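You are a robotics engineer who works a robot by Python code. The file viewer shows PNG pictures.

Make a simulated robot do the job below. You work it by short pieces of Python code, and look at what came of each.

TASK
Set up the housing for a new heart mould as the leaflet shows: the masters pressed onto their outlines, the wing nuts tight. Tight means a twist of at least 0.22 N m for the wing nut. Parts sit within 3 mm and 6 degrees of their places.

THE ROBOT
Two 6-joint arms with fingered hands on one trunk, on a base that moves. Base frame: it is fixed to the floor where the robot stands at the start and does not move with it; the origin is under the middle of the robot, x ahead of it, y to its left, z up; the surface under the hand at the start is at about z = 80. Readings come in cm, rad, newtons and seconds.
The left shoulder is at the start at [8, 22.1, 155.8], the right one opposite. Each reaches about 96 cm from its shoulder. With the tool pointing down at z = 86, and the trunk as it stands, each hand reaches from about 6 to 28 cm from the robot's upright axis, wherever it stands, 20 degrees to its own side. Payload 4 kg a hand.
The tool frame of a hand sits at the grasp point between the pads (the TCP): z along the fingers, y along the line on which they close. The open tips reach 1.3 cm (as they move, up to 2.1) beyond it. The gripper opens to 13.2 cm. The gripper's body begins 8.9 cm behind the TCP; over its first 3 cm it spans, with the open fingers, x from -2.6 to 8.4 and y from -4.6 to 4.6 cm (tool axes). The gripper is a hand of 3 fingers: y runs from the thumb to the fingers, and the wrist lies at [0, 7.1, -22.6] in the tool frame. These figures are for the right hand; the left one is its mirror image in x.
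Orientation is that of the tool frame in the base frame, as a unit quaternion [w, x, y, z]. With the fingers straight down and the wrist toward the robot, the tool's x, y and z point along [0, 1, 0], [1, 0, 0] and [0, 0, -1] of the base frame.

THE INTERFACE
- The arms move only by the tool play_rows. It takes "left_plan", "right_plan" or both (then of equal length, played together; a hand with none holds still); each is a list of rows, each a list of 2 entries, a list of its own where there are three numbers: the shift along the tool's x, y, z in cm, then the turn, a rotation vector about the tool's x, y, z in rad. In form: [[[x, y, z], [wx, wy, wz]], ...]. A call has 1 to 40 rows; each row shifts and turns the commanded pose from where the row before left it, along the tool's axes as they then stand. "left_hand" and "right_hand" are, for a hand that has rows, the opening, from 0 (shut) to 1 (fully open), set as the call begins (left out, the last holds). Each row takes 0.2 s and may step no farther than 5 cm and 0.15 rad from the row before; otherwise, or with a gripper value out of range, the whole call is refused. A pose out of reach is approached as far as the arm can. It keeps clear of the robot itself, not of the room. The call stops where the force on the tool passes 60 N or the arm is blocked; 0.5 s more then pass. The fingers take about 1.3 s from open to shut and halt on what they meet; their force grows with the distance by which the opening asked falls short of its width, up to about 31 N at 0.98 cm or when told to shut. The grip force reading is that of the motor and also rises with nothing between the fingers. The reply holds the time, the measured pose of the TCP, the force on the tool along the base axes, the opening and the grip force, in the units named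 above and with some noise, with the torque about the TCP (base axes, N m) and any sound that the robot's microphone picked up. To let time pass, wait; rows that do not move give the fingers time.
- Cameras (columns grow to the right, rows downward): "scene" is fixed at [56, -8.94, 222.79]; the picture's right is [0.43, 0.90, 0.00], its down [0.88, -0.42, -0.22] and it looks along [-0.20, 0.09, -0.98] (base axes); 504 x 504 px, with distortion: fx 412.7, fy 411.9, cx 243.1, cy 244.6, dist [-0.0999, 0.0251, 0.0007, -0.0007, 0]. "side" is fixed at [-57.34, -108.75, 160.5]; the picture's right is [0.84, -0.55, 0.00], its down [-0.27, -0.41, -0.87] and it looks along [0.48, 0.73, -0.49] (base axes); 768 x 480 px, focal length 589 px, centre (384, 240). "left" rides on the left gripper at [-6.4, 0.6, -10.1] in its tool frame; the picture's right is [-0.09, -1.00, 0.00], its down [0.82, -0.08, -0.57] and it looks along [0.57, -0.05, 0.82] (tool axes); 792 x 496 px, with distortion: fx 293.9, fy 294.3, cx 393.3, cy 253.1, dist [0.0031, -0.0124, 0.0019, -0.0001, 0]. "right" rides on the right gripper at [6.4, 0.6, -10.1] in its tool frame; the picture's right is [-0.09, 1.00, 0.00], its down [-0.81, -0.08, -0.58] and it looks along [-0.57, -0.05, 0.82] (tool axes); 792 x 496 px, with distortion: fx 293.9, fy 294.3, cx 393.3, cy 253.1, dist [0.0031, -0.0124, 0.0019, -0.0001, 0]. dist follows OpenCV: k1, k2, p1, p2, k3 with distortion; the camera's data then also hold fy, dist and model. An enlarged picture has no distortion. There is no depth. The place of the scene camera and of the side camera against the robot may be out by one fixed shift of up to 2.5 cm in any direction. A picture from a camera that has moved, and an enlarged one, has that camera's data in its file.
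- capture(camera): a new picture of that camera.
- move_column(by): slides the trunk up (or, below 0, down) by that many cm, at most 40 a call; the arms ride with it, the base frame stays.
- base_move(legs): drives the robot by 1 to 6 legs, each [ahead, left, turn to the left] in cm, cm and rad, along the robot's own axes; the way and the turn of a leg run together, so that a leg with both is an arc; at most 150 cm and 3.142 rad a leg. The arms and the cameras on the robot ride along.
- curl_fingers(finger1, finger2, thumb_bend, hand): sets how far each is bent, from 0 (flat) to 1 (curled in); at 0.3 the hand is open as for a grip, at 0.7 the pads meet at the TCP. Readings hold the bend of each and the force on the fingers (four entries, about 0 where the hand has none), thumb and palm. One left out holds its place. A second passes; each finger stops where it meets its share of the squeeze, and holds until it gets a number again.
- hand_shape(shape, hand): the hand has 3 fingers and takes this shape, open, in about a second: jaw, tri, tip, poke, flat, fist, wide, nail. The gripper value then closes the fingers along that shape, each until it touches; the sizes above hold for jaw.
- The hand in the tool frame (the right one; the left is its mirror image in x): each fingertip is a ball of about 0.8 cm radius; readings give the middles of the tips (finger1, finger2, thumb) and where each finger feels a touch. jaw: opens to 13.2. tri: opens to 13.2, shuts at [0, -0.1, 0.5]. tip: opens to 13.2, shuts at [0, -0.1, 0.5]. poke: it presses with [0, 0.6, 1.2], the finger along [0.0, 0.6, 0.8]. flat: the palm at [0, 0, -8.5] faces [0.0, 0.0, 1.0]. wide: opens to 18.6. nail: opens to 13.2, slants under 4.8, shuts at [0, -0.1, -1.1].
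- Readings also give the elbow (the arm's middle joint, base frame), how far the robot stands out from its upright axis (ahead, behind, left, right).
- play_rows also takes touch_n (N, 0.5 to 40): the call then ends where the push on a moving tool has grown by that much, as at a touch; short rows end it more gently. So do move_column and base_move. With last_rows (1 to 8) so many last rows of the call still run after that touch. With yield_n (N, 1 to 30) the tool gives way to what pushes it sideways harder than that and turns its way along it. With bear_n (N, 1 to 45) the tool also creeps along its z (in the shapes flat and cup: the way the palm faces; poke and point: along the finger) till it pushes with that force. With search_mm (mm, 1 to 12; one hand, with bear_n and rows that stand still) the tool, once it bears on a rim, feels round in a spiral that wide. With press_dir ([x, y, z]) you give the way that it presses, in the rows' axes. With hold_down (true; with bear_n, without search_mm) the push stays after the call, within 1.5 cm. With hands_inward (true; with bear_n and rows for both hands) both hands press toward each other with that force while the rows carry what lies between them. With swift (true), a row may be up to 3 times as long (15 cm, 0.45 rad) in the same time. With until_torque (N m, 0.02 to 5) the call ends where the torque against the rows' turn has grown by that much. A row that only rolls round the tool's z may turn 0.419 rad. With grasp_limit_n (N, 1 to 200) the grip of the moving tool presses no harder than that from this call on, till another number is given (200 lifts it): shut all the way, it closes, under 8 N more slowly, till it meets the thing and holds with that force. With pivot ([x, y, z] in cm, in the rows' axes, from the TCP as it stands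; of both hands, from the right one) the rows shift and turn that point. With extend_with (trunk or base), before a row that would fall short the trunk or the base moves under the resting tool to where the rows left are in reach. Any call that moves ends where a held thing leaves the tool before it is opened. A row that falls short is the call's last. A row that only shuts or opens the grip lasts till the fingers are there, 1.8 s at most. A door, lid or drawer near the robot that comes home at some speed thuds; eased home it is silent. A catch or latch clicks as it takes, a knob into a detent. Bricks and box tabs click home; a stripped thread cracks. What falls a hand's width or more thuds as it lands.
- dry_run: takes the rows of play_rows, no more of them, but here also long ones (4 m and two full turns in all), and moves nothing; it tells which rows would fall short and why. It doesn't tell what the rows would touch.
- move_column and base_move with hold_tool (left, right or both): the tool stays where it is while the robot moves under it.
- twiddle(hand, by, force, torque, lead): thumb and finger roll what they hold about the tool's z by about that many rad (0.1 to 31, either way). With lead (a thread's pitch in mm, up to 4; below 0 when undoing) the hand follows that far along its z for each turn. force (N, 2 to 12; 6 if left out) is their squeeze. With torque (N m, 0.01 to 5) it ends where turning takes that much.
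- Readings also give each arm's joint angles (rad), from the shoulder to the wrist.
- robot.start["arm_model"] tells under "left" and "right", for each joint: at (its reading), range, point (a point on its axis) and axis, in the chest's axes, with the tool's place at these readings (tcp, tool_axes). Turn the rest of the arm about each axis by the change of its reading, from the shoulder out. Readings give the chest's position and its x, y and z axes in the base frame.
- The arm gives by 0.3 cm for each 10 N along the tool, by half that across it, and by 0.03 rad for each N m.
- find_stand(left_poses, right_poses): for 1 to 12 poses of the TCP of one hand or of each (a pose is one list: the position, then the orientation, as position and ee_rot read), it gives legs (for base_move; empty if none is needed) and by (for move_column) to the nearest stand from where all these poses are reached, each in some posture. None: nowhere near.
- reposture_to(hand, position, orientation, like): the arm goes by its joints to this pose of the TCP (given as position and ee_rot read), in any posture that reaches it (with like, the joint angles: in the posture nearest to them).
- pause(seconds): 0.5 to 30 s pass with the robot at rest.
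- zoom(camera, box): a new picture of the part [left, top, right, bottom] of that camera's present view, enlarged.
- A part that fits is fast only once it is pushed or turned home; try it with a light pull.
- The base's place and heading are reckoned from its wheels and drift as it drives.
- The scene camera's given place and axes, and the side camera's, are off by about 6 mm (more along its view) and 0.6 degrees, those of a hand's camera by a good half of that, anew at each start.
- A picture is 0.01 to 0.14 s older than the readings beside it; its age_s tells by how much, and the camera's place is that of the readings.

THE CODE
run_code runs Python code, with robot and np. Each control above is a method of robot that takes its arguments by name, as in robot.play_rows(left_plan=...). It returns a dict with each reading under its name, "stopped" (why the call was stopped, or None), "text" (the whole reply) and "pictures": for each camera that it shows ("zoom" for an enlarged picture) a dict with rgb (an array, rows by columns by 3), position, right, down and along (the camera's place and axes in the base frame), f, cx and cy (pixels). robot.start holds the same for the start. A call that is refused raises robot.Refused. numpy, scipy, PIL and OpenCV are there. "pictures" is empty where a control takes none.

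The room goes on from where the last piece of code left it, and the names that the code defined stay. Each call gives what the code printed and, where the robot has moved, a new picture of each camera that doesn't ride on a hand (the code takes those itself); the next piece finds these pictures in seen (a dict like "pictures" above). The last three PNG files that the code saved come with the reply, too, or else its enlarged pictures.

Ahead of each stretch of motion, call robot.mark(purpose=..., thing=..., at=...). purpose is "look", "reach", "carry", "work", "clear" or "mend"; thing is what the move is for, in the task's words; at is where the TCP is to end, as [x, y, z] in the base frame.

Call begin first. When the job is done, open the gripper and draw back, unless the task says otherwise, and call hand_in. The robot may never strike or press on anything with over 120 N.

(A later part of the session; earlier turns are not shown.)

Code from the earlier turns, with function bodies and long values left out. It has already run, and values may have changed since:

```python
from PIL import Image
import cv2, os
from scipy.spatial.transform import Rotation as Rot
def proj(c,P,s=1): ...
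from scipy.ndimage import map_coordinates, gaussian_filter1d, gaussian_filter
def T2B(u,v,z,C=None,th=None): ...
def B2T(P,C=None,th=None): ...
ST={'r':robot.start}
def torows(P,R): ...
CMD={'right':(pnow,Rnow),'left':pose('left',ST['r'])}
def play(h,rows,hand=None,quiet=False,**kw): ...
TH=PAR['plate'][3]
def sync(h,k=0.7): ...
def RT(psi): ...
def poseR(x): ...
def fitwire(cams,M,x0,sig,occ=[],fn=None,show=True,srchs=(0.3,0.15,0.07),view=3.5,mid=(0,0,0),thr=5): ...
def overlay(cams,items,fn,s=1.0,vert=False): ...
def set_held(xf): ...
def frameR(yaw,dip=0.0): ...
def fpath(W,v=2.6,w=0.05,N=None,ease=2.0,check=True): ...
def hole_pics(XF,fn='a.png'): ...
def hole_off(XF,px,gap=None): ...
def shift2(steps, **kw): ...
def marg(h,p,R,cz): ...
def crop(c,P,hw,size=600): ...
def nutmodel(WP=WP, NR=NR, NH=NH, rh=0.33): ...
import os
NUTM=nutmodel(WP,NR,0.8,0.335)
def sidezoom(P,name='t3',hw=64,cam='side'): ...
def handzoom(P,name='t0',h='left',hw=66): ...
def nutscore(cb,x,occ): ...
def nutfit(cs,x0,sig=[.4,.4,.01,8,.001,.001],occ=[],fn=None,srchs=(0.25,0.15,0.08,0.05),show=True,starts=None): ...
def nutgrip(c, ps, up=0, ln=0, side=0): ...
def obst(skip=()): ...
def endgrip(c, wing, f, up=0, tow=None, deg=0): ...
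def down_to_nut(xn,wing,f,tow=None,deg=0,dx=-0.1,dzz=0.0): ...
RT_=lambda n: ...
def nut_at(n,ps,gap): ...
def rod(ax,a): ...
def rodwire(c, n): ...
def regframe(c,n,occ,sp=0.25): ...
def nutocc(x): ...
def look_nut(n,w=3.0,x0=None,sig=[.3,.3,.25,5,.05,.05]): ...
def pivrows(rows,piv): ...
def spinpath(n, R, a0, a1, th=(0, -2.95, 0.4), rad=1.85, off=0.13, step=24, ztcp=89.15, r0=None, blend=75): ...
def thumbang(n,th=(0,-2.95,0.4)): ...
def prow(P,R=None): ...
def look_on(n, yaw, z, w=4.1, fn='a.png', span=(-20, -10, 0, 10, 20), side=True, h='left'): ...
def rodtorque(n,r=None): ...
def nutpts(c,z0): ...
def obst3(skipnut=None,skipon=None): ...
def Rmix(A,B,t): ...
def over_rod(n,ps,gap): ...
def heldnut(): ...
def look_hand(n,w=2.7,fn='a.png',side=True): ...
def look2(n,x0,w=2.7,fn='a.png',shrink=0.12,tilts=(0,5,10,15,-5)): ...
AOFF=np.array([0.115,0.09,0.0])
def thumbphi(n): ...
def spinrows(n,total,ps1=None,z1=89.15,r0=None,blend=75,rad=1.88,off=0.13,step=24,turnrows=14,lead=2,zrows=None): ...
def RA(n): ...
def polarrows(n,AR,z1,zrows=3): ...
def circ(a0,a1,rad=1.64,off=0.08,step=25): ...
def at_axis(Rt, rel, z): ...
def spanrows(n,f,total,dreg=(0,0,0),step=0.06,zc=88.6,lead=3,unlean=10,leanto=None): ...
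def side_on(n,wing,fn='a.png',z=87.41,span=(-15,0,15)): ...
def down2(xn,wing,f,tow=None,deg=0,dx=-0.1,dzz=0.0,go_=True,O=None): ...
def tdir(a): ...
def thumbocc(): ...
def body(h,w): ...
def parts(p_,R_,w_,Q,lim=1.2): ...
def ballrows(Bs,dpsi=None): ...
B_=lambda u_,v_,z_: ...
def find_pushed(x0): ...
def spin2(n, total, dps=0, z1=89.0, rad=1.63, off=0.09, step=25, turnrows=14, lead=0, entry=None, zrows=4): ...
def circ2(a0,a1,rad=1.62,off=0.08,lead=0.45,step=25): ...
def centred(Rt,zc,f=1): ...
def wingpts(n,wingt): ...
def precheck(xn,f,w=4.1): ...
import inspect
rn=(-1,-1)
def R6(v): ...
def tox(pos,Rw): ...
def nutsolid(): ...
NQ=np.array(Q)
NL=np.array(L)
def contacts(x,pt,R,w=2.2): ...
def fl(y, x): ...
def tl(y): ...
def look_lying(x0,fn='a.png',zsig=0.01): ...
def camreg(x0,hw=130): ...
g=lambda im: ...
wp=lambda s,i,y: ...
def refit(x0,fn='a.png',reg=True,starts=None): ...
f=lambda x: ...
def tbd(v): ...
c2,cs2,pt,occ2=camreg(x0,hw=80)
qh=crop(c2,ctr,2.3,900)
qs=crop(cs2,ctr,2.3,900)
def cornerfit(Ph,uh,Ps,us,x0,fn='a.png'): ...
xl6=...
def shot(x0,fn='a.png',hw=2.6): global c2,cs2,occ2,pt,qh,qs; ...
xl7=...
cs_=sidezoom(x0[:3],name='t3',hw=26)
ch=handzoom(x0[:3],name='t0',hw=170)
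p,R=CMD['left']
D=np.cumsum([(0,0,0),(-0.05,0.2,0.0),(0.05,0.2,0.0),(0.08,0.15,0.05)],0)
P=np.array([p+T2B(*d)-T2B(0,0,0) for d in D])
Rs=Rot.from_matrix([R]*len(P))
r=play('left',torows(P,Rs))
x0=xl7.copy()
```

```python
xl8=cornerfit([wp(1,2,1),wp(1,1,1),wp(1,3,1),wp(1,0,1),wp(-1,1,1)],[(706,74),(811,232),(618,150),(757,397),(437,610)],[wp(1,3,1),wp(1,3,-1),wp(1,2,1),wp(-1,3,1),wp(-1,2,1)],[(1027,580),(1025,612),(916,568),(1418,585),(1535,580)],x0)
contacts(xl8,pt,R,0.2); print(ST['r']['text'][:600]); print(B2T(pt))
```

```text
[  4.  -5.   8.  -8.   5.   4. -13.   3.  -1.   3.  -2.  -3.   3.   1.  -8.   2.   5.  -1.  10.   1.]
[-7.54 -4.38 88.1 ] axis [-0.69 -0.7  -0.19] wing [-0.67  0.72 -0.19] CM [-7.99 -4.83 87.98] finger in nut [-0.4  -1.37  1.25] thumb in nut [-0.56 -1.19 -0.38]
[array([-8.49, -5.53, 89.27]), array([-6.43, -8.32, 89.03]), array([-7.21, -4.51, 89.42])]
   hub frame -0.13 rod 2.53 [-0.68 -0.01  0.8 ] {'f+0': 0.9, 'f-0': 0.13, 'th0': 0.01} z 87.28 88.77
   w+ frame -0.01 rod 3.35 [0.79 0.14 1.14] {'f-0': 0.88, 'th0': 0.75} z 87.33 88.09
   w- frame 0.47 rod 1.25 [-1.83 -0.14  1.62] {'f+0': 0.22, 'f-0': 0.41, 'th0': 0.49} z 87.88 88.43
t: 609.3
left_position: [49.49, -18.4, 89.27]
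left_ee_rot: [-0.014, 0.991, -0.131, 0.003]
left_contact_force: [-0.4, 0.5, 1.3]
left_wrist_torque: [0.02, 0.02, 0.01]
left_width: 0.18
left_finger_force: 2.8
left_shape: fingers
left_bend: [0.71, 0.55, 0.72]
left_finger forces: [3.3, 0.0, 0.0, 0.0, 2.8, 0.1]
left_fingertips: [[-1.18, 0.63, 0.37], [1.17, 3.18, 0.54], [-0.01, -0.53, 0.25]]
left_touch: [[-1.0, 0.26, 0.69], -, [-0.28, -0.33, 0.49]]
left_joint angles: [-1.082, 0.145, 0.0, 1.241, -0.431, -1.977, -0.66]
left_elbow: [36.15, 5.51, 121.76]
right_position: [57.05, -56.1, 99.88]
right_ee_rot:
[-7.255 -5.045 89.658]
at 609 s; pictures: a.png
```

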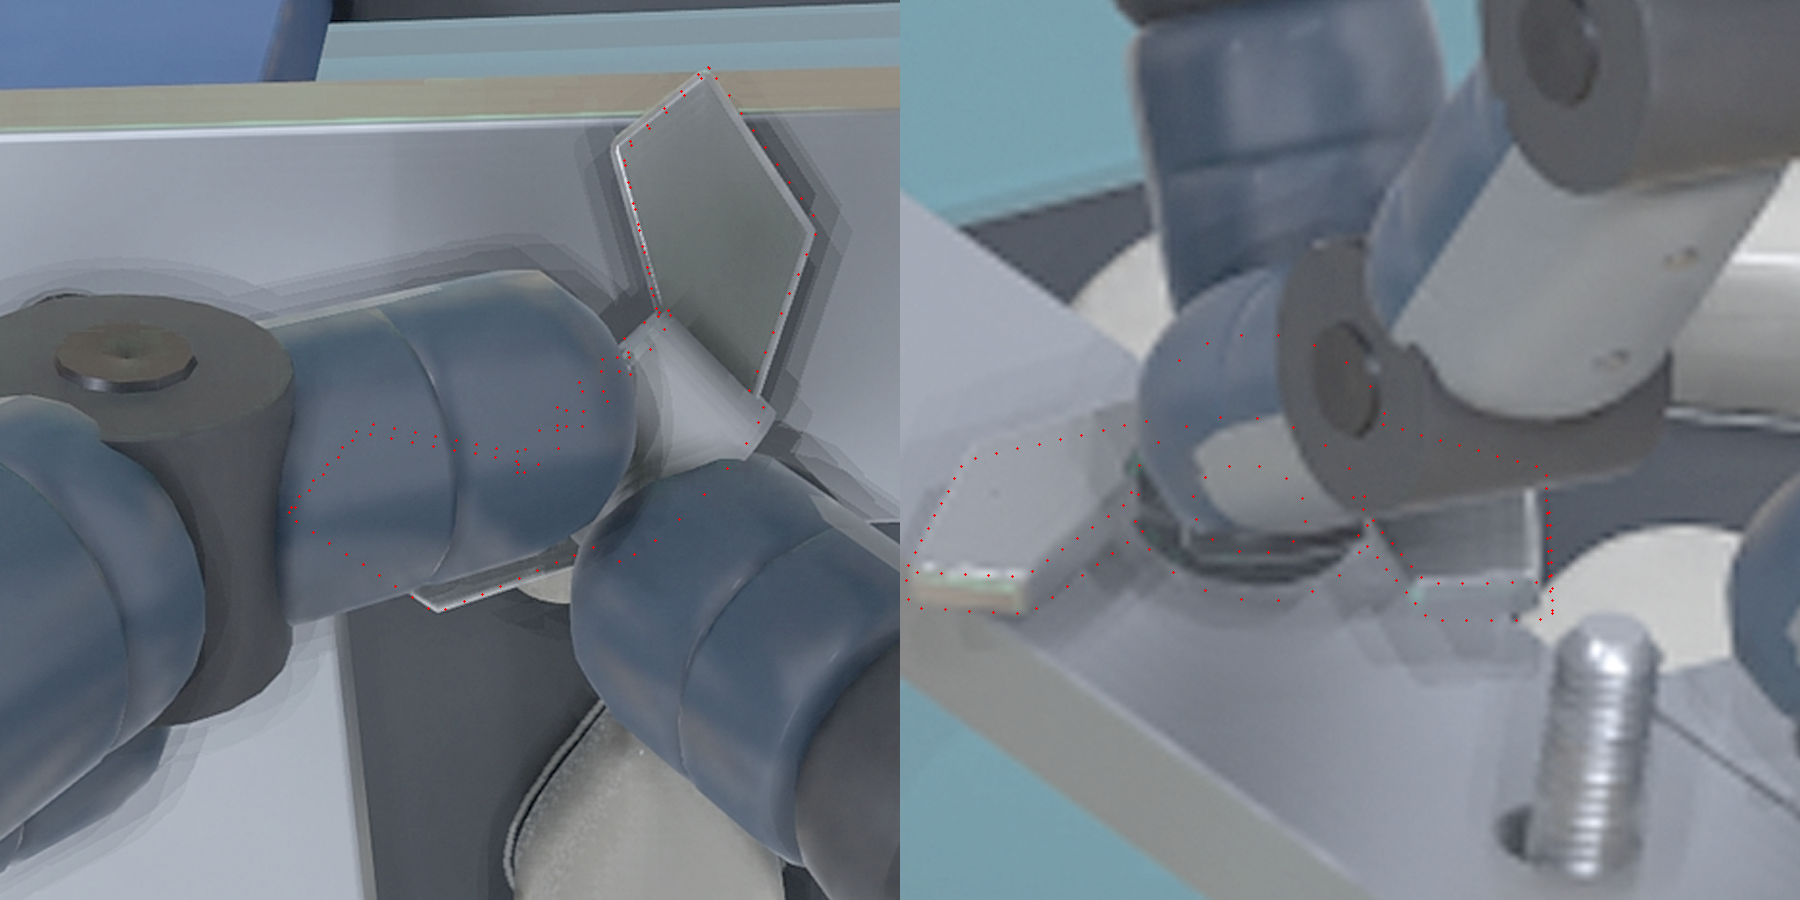

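```python
p,R=CMD['left']; Rv=RT(-97); THO=np.array([0,-7.55,0.35])
tgt=T2B(-8.6,-2.4,90.6)+AOFF; p1=tgt-Rv@THO; print(B2T(p1))
a8=poseR(xl8)[:,2]*[1,1,0]
P=np.array([p,p+a8*0.12+[0,0,0.25],p+a8*0.22+[0,0,0.8],p+a8*0.22+[0,0,1.7]]); Rs=Rot.from_matrix([R]*4); rows1=torows(P,Rs)
pa=P[-1]; ts=np.array([0,0.06,0.2,0.4,0.6,0.8,0.94,1]); P2=np.array([pa+(p1-pa)*t+[0,0,0.55*np.sin(np.pi*min(1,t*1.0+0.12*(0<t<0.9)))] for t in ts]); Rs2=Rot.from_matrix([Rmix(R,Rv,t) for t in ts]); rows2=torows(P2,Rs2)
print(P2[:,2].round(2)); print(robot.dry_run(left_plan=rows1+rows2)['text'][:300])
robot.mark(purpose='mend',thing='wing nut lying on the top frame',at=p1.round(1).tolist())
r=play('left',rows1); print(r['left_finger forces'])
cs_=sidezoom(xl8[:3],name='t3',hw=20); Image.fromarray(g(cs_['rgb'])).save('b.png')
```

```text
[-9.42  -9.787 90.95 ]
[90.94 91.24 91.41 91.49 91.37 91.09 91.05 90.95]
left hand would fall short: row 3, 5 (row 3: joint 5 at its end (1 is at the shoulder); short by 0.4 cm and 0.0 rad; another posture of the arm reaches the last pose; with extend_with the robot looks for a place from which the rows are in reach)
left fingertips at the last pose, as now bent (base fr
t=610.6 left p=[ 49.45 -18.44  90.09] psi=-105.1 zax=[0.01  0.027] F=[-0.5, -0.5, 0.7] T=[0.01, -0.04, 0.0] w=0.22 g=0.0 cz=158.35
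    ['left hand out of reach, approached as far as the arm can: row 3 (row 3: joint 5 at its end (1 is at the shoulder); short by 0.5 cm and 0.0 rad)', 'stopped in row 3 (left hand): the held thing left the tool; the commanded pose is now the measured one']
[0.0, 0.0, 0.0, 0.1, 0.0, 0.0]
at 611 s; pictures: scene, side, b.png
```

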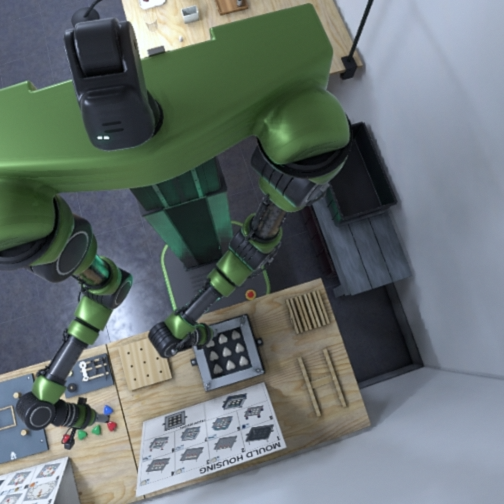

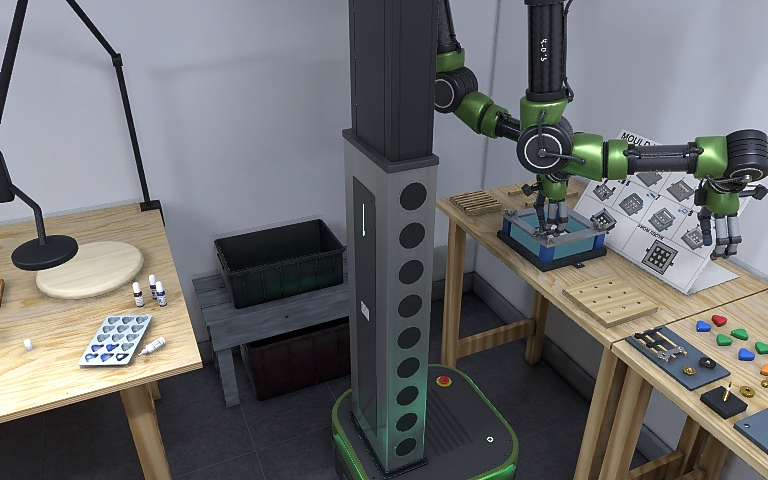

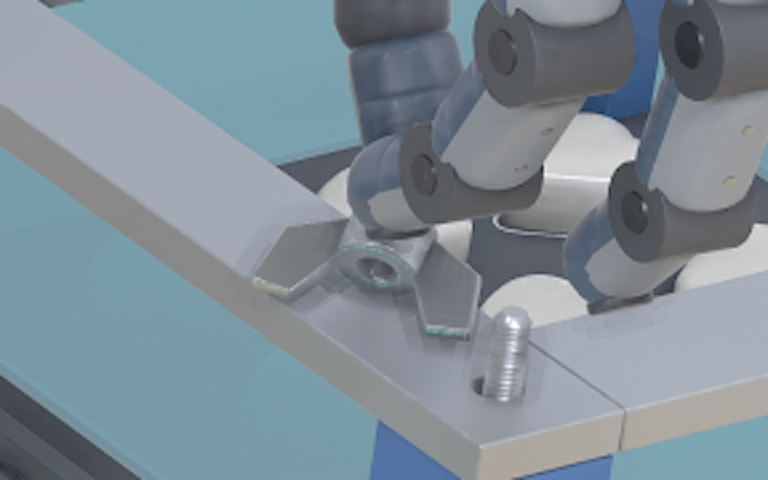

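```python
shot(xl8,hw=2.8)
```

```text
at 611 s; pictures: a.png
```

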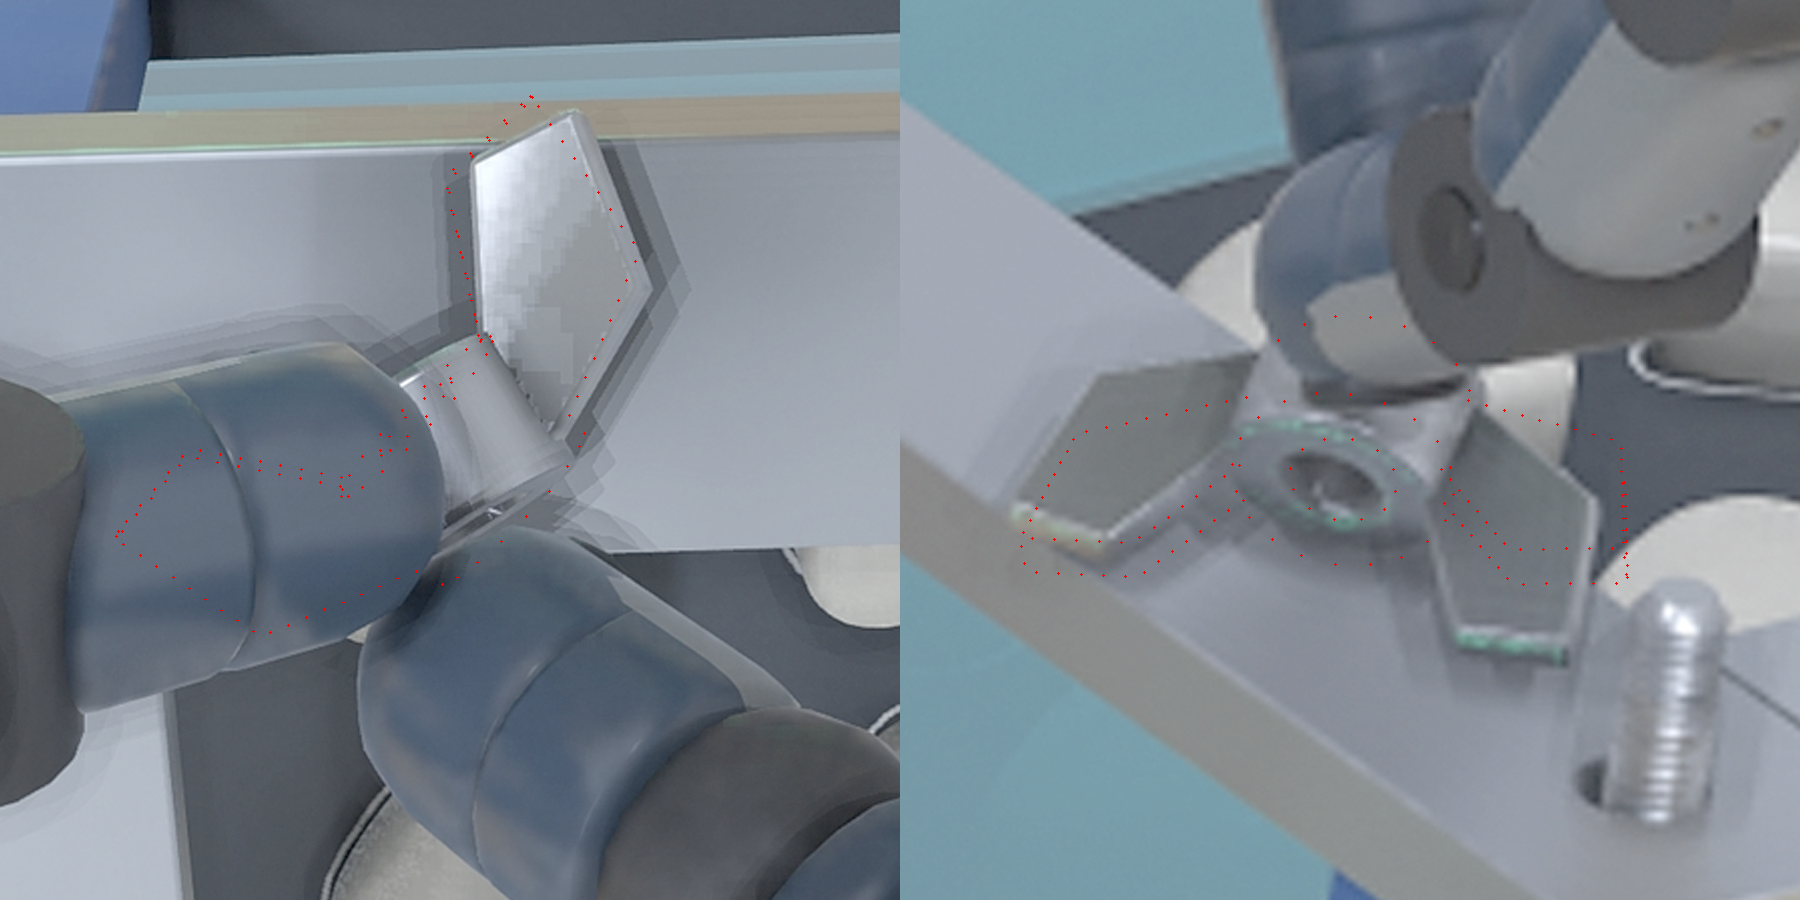

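```python
xl9=cornerfit([wp(1,2,1),wp(1,1,1),wp(1,3,1),wp(1,0,1)],[(570,120),(637,283),(475,165),(548,428)],[wp(1,2,1),wp(1,3,1),wp(1,1,1),wp(-1,3,1),wp(-1,2,1),wp(-1,1,1)],[(1018,506),(1105,535),(1100,375),(1458,630),(1565,635),(1592,503)],xl8)
p,R=CMD['left']; contacts(xl9,pt,R,0.2); print(ST['r']['left_joint angles'],B2T(pt),B2T(p))
print(robot.start['arm_model']['left'])
```

```text
[  7. -13.   9.   1.  -0.   3. -14.  12. -12.   1.   1.   1.  -7.   5.   3.  -7.   5.   5.  11.   0.]
[-7.66 -4.67 88.36] axis [-0.75 -0.49 -0.45] wing [-0.53  0.85 -0.04] CM [-8.15 -4.99 88.07] finger in nut [-0.32 -2.29  0.38] thumb in nut [-0.05 -1.54 -1.13]
[array([-8.69, -5.59, 90.25]), array([-6.57, -8.44, 89.93]), array([-7.4 , -4.47, 90.24])]
   hub frame -0.02 rod 2.25 [-0.65 -0.21  0.8 ] {'f-0': 0.74, 'th0': 0.72} z 87.39 88.97
   w+ frame 0.03 rod 3.32 [ 0.59 -0.14  0.82] {} z 87.43 88.39
   w- frame 0.13 rod 0.88 [-1.83 -0.14  1.62] {} z 87.54 88.45
[-1.086, 0.14, 0.0, 1.272, -0.435, -2.002, -0.668] [-7.389 -5.168 90.562] [-7.265 -5.073 90.157]
{'at': [0.0007, 0.67719, 0.0, 0.64891, 0.0, -2.02039, -0.00052], 'range': [[-1.8675, 1.8675], [-1.15192, 2.16421], [0.0, 0.0], [0.03491, 2.56563], [-2.86234, 2.86234], [-2.00713, 2.00713], [-3.00197, 3.00197]], 'point': [[7.5, 22.29, 10.37], [7.53, 22.28, 0.01], [14.6, 22.27, -8.74], [34.06, 22.26, -26.76], [43.78, 22.26, -33.06], [66.36, 22.27, -38.63], [61.9, 22.26, -44.02]], 'axis': [[-0.003, 0.0013, 1.0], [0.0007, -1.0, 0.0013], [0.0, 0.0, 0.0], [0.0007, -1.0, 0.0013], [-0.9709, -0.0004, 0.2393], [0.0007, -1.0, 0.0013], [0.6375, 0.0014, 0.7705]], 'slides': [False, False, False, False, False, False, False], 'tcp': [59.45, 22.23, -61.24], 'tool_axes': [[-0.0003, 1.0, -0.0016], [1.0, 0.0003, 0.0069], [0.0069, -0.0016, -1.0]]}
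at 611 s; pictures: a.png
```

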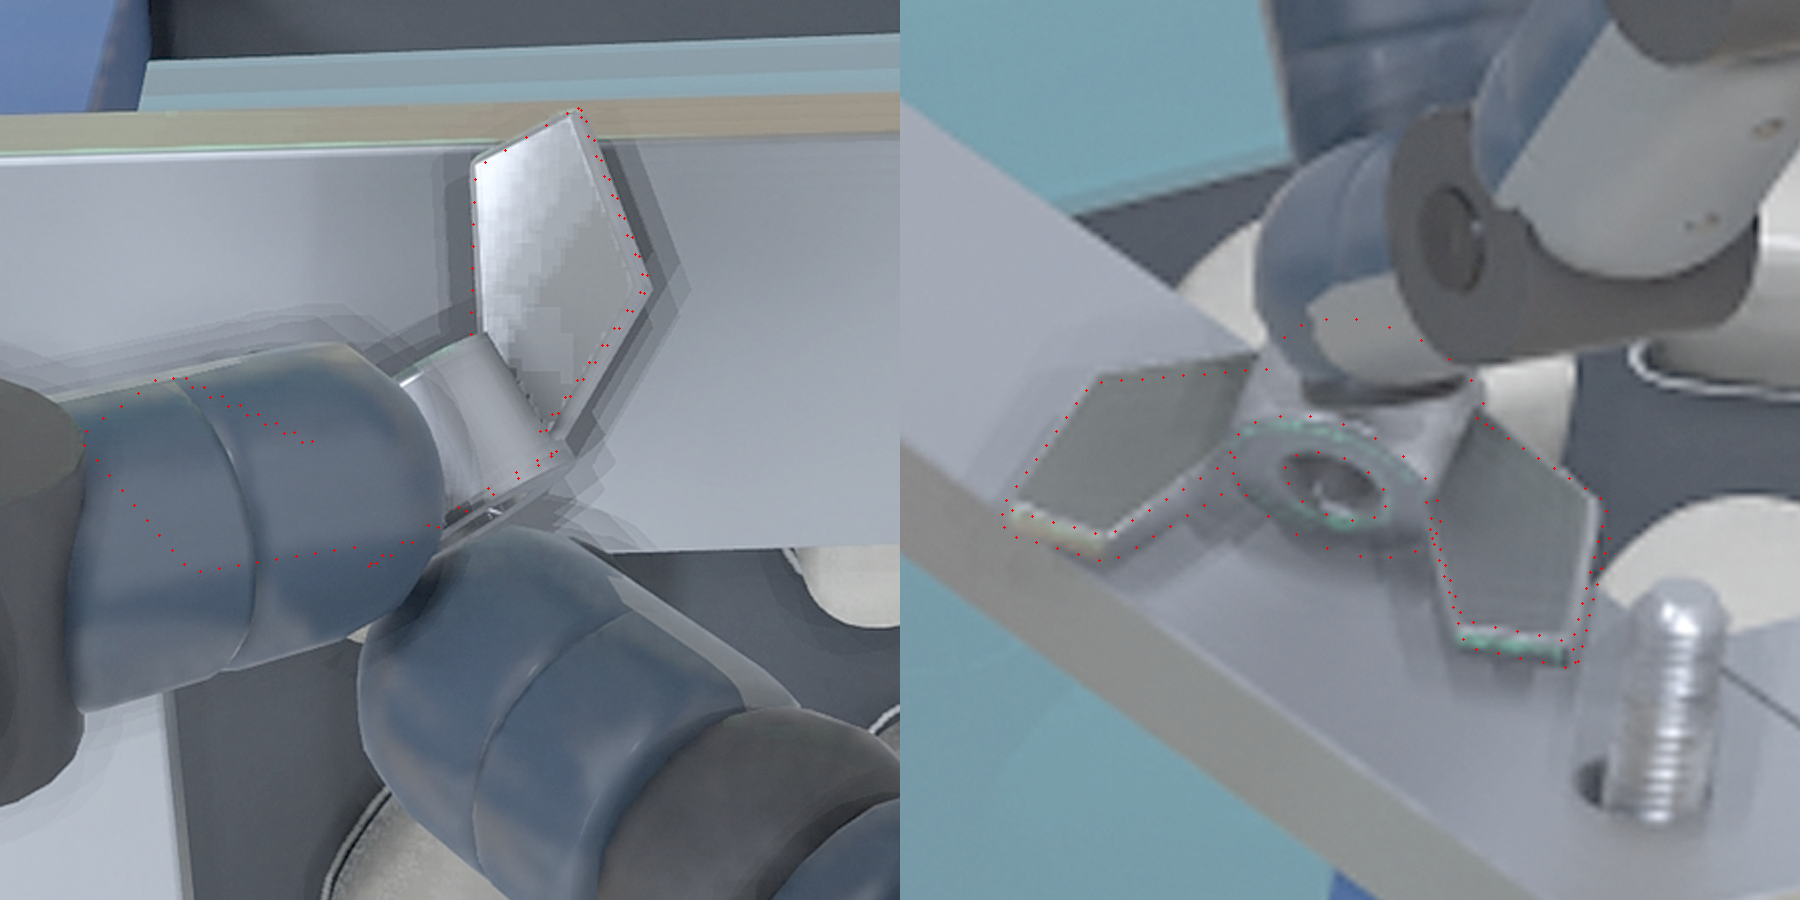

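```python
def tilt(R,towdeg,deg):
    d=np.array([np.cos(np.radians(towdeg+TH)),np.sin(np.radians(towdeg+TH)),0]); ax=np.cross([0,0,-1.],d)
    return Rot.from_rotvec(ax*np.radians(deg)).as_matrix()@R
Rv=tilt(RT(-100),-85,6); print(Rv[:,2])
Rn=poseR(xl9); Wn=NQ@Rn.T+xl9[:3]; hubp=Wn[NL=='hub']; Qc=hubp[hubp[:,2].argmin()]; print('rim contact',B2T(Qc))
# thumb ball touching the outer wing's lower edge at r=1.35
e0=xl9[:3]+Rn@[0.62,0,0.12]; e1=xl9[:3]+Rn@[1.66,0,0.55]; ed=(e1-e0)*[1,1,0]; ed/=np.linalg.norm(ed); nn=np.array([ed[1],-ed[0],0]); nn*=np.sign(nn@(e0-Qc))
Ec=e0+(e1-e0)*0.68; print('edge point',B2T(Ec),'normal',tbd(nn))
HB=87.41+1.08
for gap in (0.6,0.7,0.8,1.2):
    C=Ec+nn*gap; C[2]=HB; dd=np.linalg.norm(Wn-C,axis=1); print(gap,B2T(C).round(2),dd[NL=='w+'].min().round(2),dd[NL=='hub'].min().round(2))
C0=Ec+nn*1.25; C0[2]=HB
p,R=CMD['left']; OFFP=np.array([-0.11,-0.08,0.3])
pE=C0+[0,0,1.5]-Rv@THO-OFFP
ts=np.array([0,0.04,0.13,0.28,0.47,0.66,0.83,0.95,1]); ro=np.array([0,0.3,0.6,0.85,1,1,1,1,1]); up=np.array([0,0.45,0.85,1.0,0.95,0.75,0.45,0.15,0])
P=np.array([p+(pE-p)*t+[0,0,u_] for t,u_ in zip(ts,up)]); Rs=Rot.from_matrix([Rmix(R,Rv,t) for t in ro]); rows=torows(P,Rs)
print(np.array([B2T(q) for q in P]).round(2)); print([round(marg('left',a,b,158.35),3) for a,b in zip(P,Rs.as_matrix())]); print(robot.dry_run(left_plan=rows)['text'][:300])
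```

```text
[-0.007 -0.104 -0.995]
rim contact [-8.011 -4.881 87.392]
edge point [-8.668 -3.744 88.116] normal [0.611 0.791 0.   ]
0.6 [-8.3  -3.27 88.49] 0.69 0.88
0.7 [-8.24 -3.19 88.49] 0.78 0.94
0.8 [-8.18 -3.11 88.49] 0.88 1.01
1.2 [-7.93 -2.79 88.49] 1.24 1.31
[[ 0.64 -2.32 90.16]
 [ 0.56 -2.52 90.63]
 [ 0.4  -2.96 91.09]
 [ 0.12 -3.7  91.34]
 [-0.24 -4.64 91.41]
 [-0.59 -5.58 91.33]
 [-0.91 -6.42 91.14]
 [-1.13 -7.02 90.92]
 [-1.22 -7.26 90.8 ]]
[0.01, 0.03, 0.04, 0.06, 0.07, 0.07, 0.08, 0.08, 0.09]
every row is in reach
left fingertips at the last pose, as now bent (base frame): [[45.5, -23.3, 90.6], [46.9, -26.6, 90.7], [47.0, -22.5, 90.5]]
at 611 s; pictures: scene, side
```

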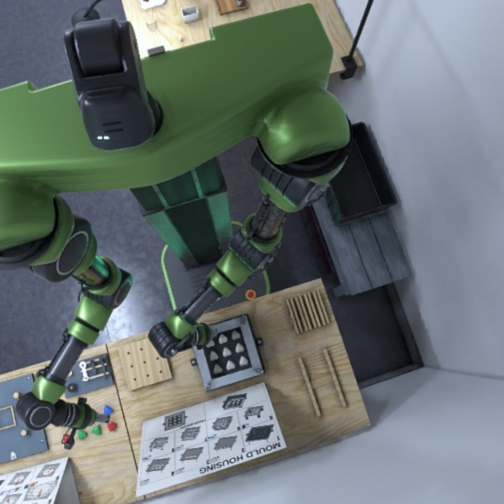

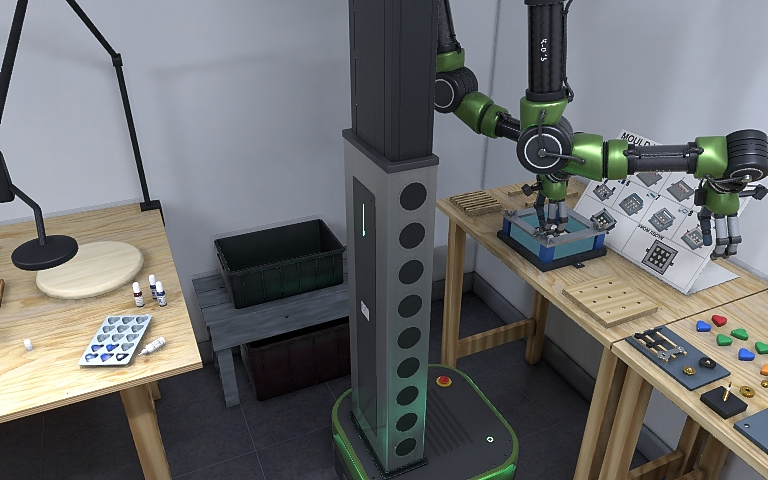

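```python
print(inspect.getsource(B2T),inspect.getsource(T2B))
import dis,types
mine=set('C W Q L X D P g f s c c2 cb occ poly ang pg tgt e0 e1 ed nn Ec HB up ro ts cc ch cl wp fl tl tilt shot refit contacts O C0 pa P2 Rs2 Rv THO a8 p1 rows rows1 rows2 Qc Wn hubp dd gap pE x0 dv piv R1 T_ F_ d dy yt pgp Rg lt lf a_ l_ vd M1 M2 blob pts uv sol cands row ims q k v pt NQ NL WTb Rn Rn0 sgn Ph Ps uh us qh qs ctr tips tbd out e A B Qt m dfr drod x r r2 r3 P_ n co sg last rv OFFP'.split())
def gl(code):
    s_={i.argval for i in dis.get_instructions(code) if i.opname=='LOAD_GLOBAL'}
    for k_ in code.co_consts:
        if isinstance(k_,types.CodeType): s_|=gl(k_)
    return s_
for nm_,fn_ in list(globals().items()):
    if isinstance(fn_,types.FunctionType) and fn_.__globals__ is globals():
        h_=gl(fn_.__code__)&mine
        if h_: print(nm_,h_)
```

```text
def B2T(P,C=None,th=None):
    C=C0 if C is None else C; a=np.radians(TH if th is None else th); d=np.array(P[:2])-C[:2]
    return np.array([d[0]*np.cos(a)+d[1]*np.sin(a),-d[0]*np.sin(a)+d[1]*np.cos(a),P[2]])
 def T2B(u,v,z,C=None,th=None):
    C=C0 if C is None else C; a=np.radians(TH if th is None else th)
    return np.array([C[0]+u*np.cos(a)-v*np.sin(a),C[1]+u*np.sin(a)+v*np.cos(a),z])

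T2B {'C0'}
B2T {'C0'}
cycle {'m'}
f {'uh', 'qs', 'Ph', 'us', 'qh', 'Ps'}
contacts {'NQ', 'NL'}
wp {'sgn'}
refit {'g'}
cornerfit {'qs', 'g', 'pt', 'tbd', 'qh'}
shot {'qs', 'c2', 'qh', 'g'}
at 611 s; pictures: none, as the robot has not moved
```

```python
CT0=C0.copy(); p,R=CMD['left']; a=np.radians(TH)
C0=np.r_[p[:2]-np.array([[np.cos(a),-np.sin(a)],[np.sin(a),np.cos(a)]])@[-7.265,-5.073],80.0]
print(C0,B2T(xl9[:3]),RT_(rn),B2T(Qc))
assert np.allclose(RT_(rn),[48.076,-21.403,88.96],atol=0.01)
robot.mark(purpose='mend',thing='wing nut lying on the top frame',at=P[-1].round(1).tolist())
r=play('left',rows[:2]); r=play('left',rows[2:],hand=1.0,touch_n=3); print(r['left_fingertips'],r['left_finger forces'],r['left_bend'])
sync('left'); shot(xl9,hw=3.2); print(B2T(pt+CMD['left'][1]@r['left_fingertips'][2]))
```

```text
[ 57.43  -14.563  80.   ] [-7.659 -4.669 88.359] [ 48.076 -21.403  88.96 ] [-8.011 -4.881 87.392]
t=611.5 left p=[ 48.99 -19.2   91.11] psi=-107.5 zax=[ 0.    -0.053] F=[0.5, -0.8, 0.3] T=[-0.01, 0.02, -0.02] w=0.21 g=0.0 cz=158.35
t=614.0 left p=[ 46.84 -23.21  90.75] psi=-108.9 zax=[-0.003 -0.107] F=[0.4, -0.2, 0.2] T=[0.0, 0.02, 0.01] w=13.08 g=0.1 cz=158.35
[[-1.17, 7.38, 0.49], [1.22, 7.42, 0.49], [0.0, -7.43, 0.39]] [0.1, 0.0, 0.1, 0.0, 0.0, 0.0] [0.3, 0.3, 0.3]
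[-7.993 -2.83  89.956]
at 614 s; pictures: scene, side, a.png
```

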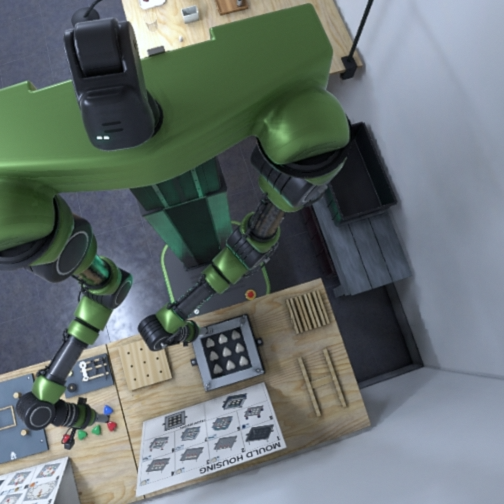

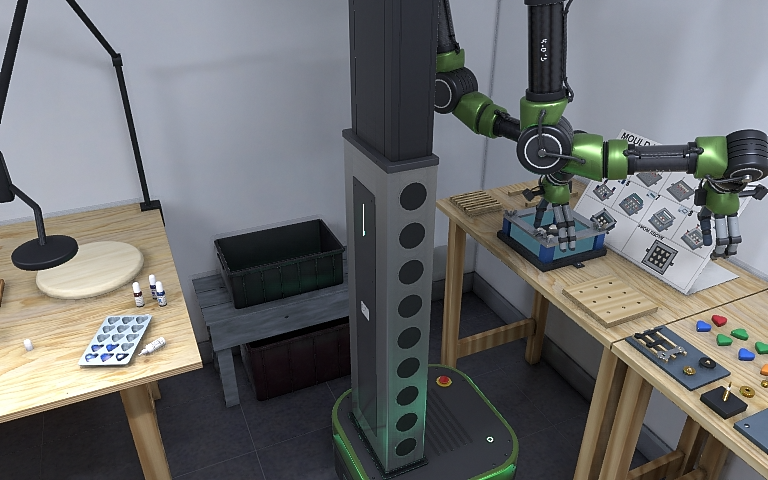

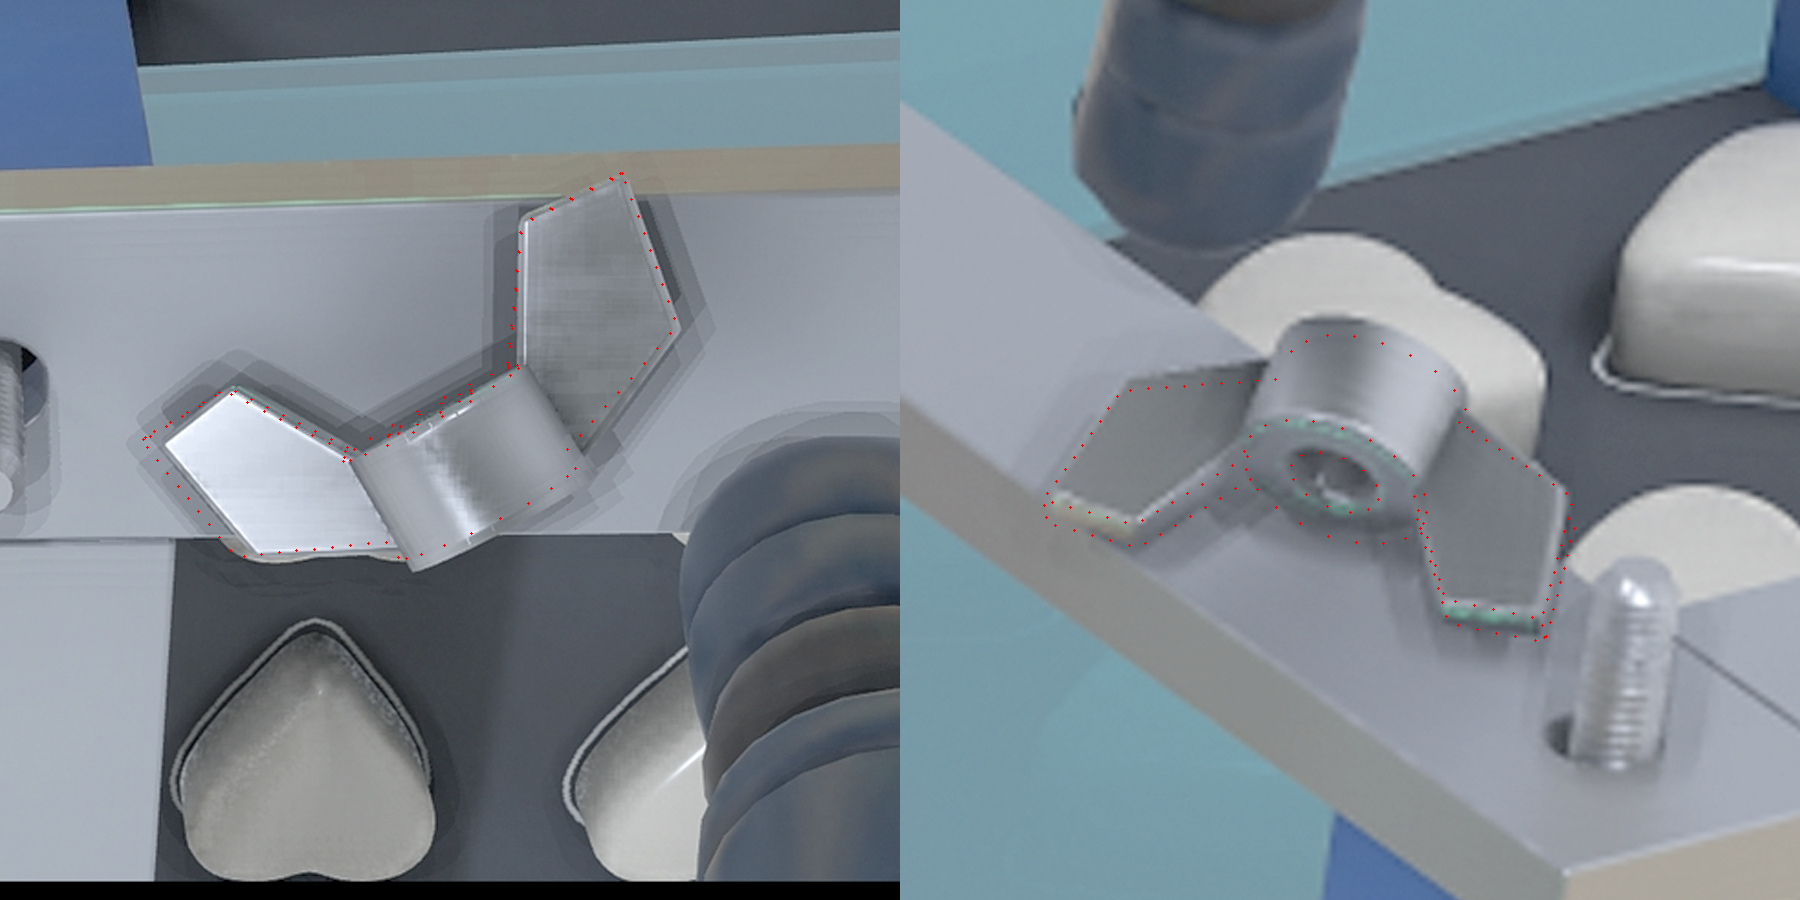

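```python
def fitfree(x0,fn='a.png',hw=3.0,starts=None):
    global c2,cs2,pt,occ2,qh,qs
    p,R=CMD['left']; tips=ST['r']['left_fingertips']; th=np.array(tips[2])
    occ=[(p+R@th,p+R@[0,-6.6,-4],0.95),(p+R@[0,-6.6,-4],p+R@[0,-2.6,-8.5],1.3)]
    c=handzoom(x0[:3]+poseR(x0)[:,2]*0.5,hw=110); c['position']=np.array(c['position'])-AOFF-0.1*R[:,0]
    c2,M1=regframe(c,rn,occ+nutocc(x0),0.15); d=c2['position']-c['position']; pt=p+d-AOFF-R[:,2]*0.22
    cs=sidezoom(x0[:3],name='t3',hw=16); cs2,M2=regframe(cs,rn,occ+nutocc(x0),0.1); occ2=[(a+pt-p,b+pt-p,r_) for a,b,r_ in occ]
    ctr=x0[:3]+poseR(x0)[:,2]*0.5; cb=[crop(q,ctr,hw,600) for q in (c2,cs2)]; cb=[dict(q,rgb=gaussian_filter(q['rgb'],(1.2,1.2,0))) for q in cb]; res=[]
    for xs in starts or [x0]:
        x=fitwire(cb,NUTM,xs,[.3,.3,.2,15,.25,.25],occ=occ2,srchs=(0.25,0.15,0.08,0.05),thr=2.5,show=False); res.append((nutscore(cb,x,occ2),x))
    res.sort(key=lambda a:-a[0]); x=res[0][1]; Rn=poseR(x); ax=tbd(Rn[:,2]); Wn=NQ@Rn.T+x[:3]; hp=Wn[NL=='hub']
    print([round(float(a),2) for a,b in res[:4]],'origin',B2T(x[:3]).round(2),'axis dir',round(np.degrees(np.arctan2(ax[1],ax[0]))%360,1),'elev',round(np.degrees(np.arcsin(ax[2])),1),'wing',tbd(Rn[:,0]).round(2),'rim',B2T(hp[hp[:,2].argmin()]).round(2))
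    print('thumb',B2T(pt+R@th).round(2),'in nut',(Rn.T@(pt+R@th-x[:3])).round(2),'pt-p',(pt-p).round(2))
    qh=crop(c2,ctr,hw,900); qs=crop(cs2,ctr,hw,900); ims=[]
    for q in (qh,qs):
        overlay([dict(q,rgb=g(q['rgb']))],[(NUTM,x)],'tmp_.png'); im=np.array(Image.open('tmp_.png')); Cc=pt+R@th; uv=proj(q,Cc)[0]
        cv2.circle(im,(int(uv[0]),int(uv[1])),int(0.8*q['f']/np.linalg.norm(Cc-q['position'])),(0,255,0),1); ims.append(im)
    os.remove('tmp_.png'); Image.fromarray(np.hstack(ims)).save(fn); return x
def yawed(x,Qc,deg,sh=np.zeros(3)):
    Rz=Rot.from_euler('z',deg,degrees=True).as_matrix(); return tox(Qc+Rz@(x[:3]-Qc)+sh,Rz@poseR(x))
def thumbrows(pts):
    p,R=CMD['left']; cur=pt+R@np.array(ST['r']['left_fingertips'][2]); P=np.array([p]+[p+q-cur for q in pts]); return torows(P,Rot.from_matrix([R]*len(P))),P
xa=fitfree(xl9,fn='b.png')
Rn=poseR(xa); Wn=NQ@Rn.T+xa[:3]; hubp=Wn[NL=='hub']; Qc=hubp[hubp[:,2].argmin()]
e0=xa[:3]+Rn@[0.62,0,0.12]; e1=xa[:3]+Rn@[1.66,0,0.55]; Ec=e0+(e1-e0)*0.64
Cs=Ec+nn*1.15; Cs[2]=HB; Cc=Ec+nn*0.66; Cc[2]=HB; ueh=T2B(1,0,0)-T2B(0,0,0)
arc=[Qc+Rot.from_euler('z',a,degrees=True).apply(Cc-Qc)-ueh*0.12*a/35 for a in (0,7,14,21,28,35)]
pts=[Cs+[0,0,0.9],Cs+[0,0,0.4],Cs+[0,0,0.1],(Cs+Cc)/2]+arc; print(np.array([B2T(q) for q in pts]).round(2))
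rows,P=thumbrows(pts); print(robot.dry_run(left_plan=rows)['text'][:60])
r=play('left',rows,touch_n=2.0); print(r['left_finger forces'],r.get('left_touch'))
xb=fitfree(yawed(xa,Qc,30),starts=[yawed(xa,Qc,a) for a in (0,15,25,35,45)])
```

```text
[2.07] origin [-7.72 -4.61 88.49] axis dir 215.0 elev -30.4 wing [-0.58  0.82  0.01] rim [-7.97 -4.85 87.5 ]
thumb [-8.   -2.85 89.96] in nut [ 1.61 -0.87 -1.42] pt-p [-0.12  0.04  0.33]
[[-8.03 -2.84 89.39]
 [-8.03 -2.84 88.89]
 [-8.03 -2.84 88.59]
 [-8.18 -3.04 88.49]
 [-8.33 -3.23 88.49]
 [-8.55 -3.29 88.49]
 [-8.76 -3.37 88.49]
 [-8.96 -3.47 88.49]
 [-9.14 -3.59 88.49]
 [-9.31 -3.73 88.49]]
every row is in reach
left fingertips at the last pose, as n
t=616.6 left p=[ 45.34 -23.7   89.37] psi=-109.0 zax=[-0.003 -0.101] F=[1.0, -1.0, 1.8] T=[0.1, -0.06, -0.01] w=13.08 g=0.0 cz=158.35
[0.0, 0.0, 0.1, 0.0, 0.0, 0.1] None
[1.52, 1.49, 1.38, 1.27] origin [-7.79 -4.75 88.55] axis dir 214.3 elev -20.0 wing [-0.58  0.81  0.08] rim [-8.22 -5.04 87.64]
thumb [-9.31 -3.74 88.54] in nut [ 1.7  -0.08  0.65] pt-p [-0.12  0.03  0.38]
at 617 s; pictures: scene, side, b.png, a.png
```

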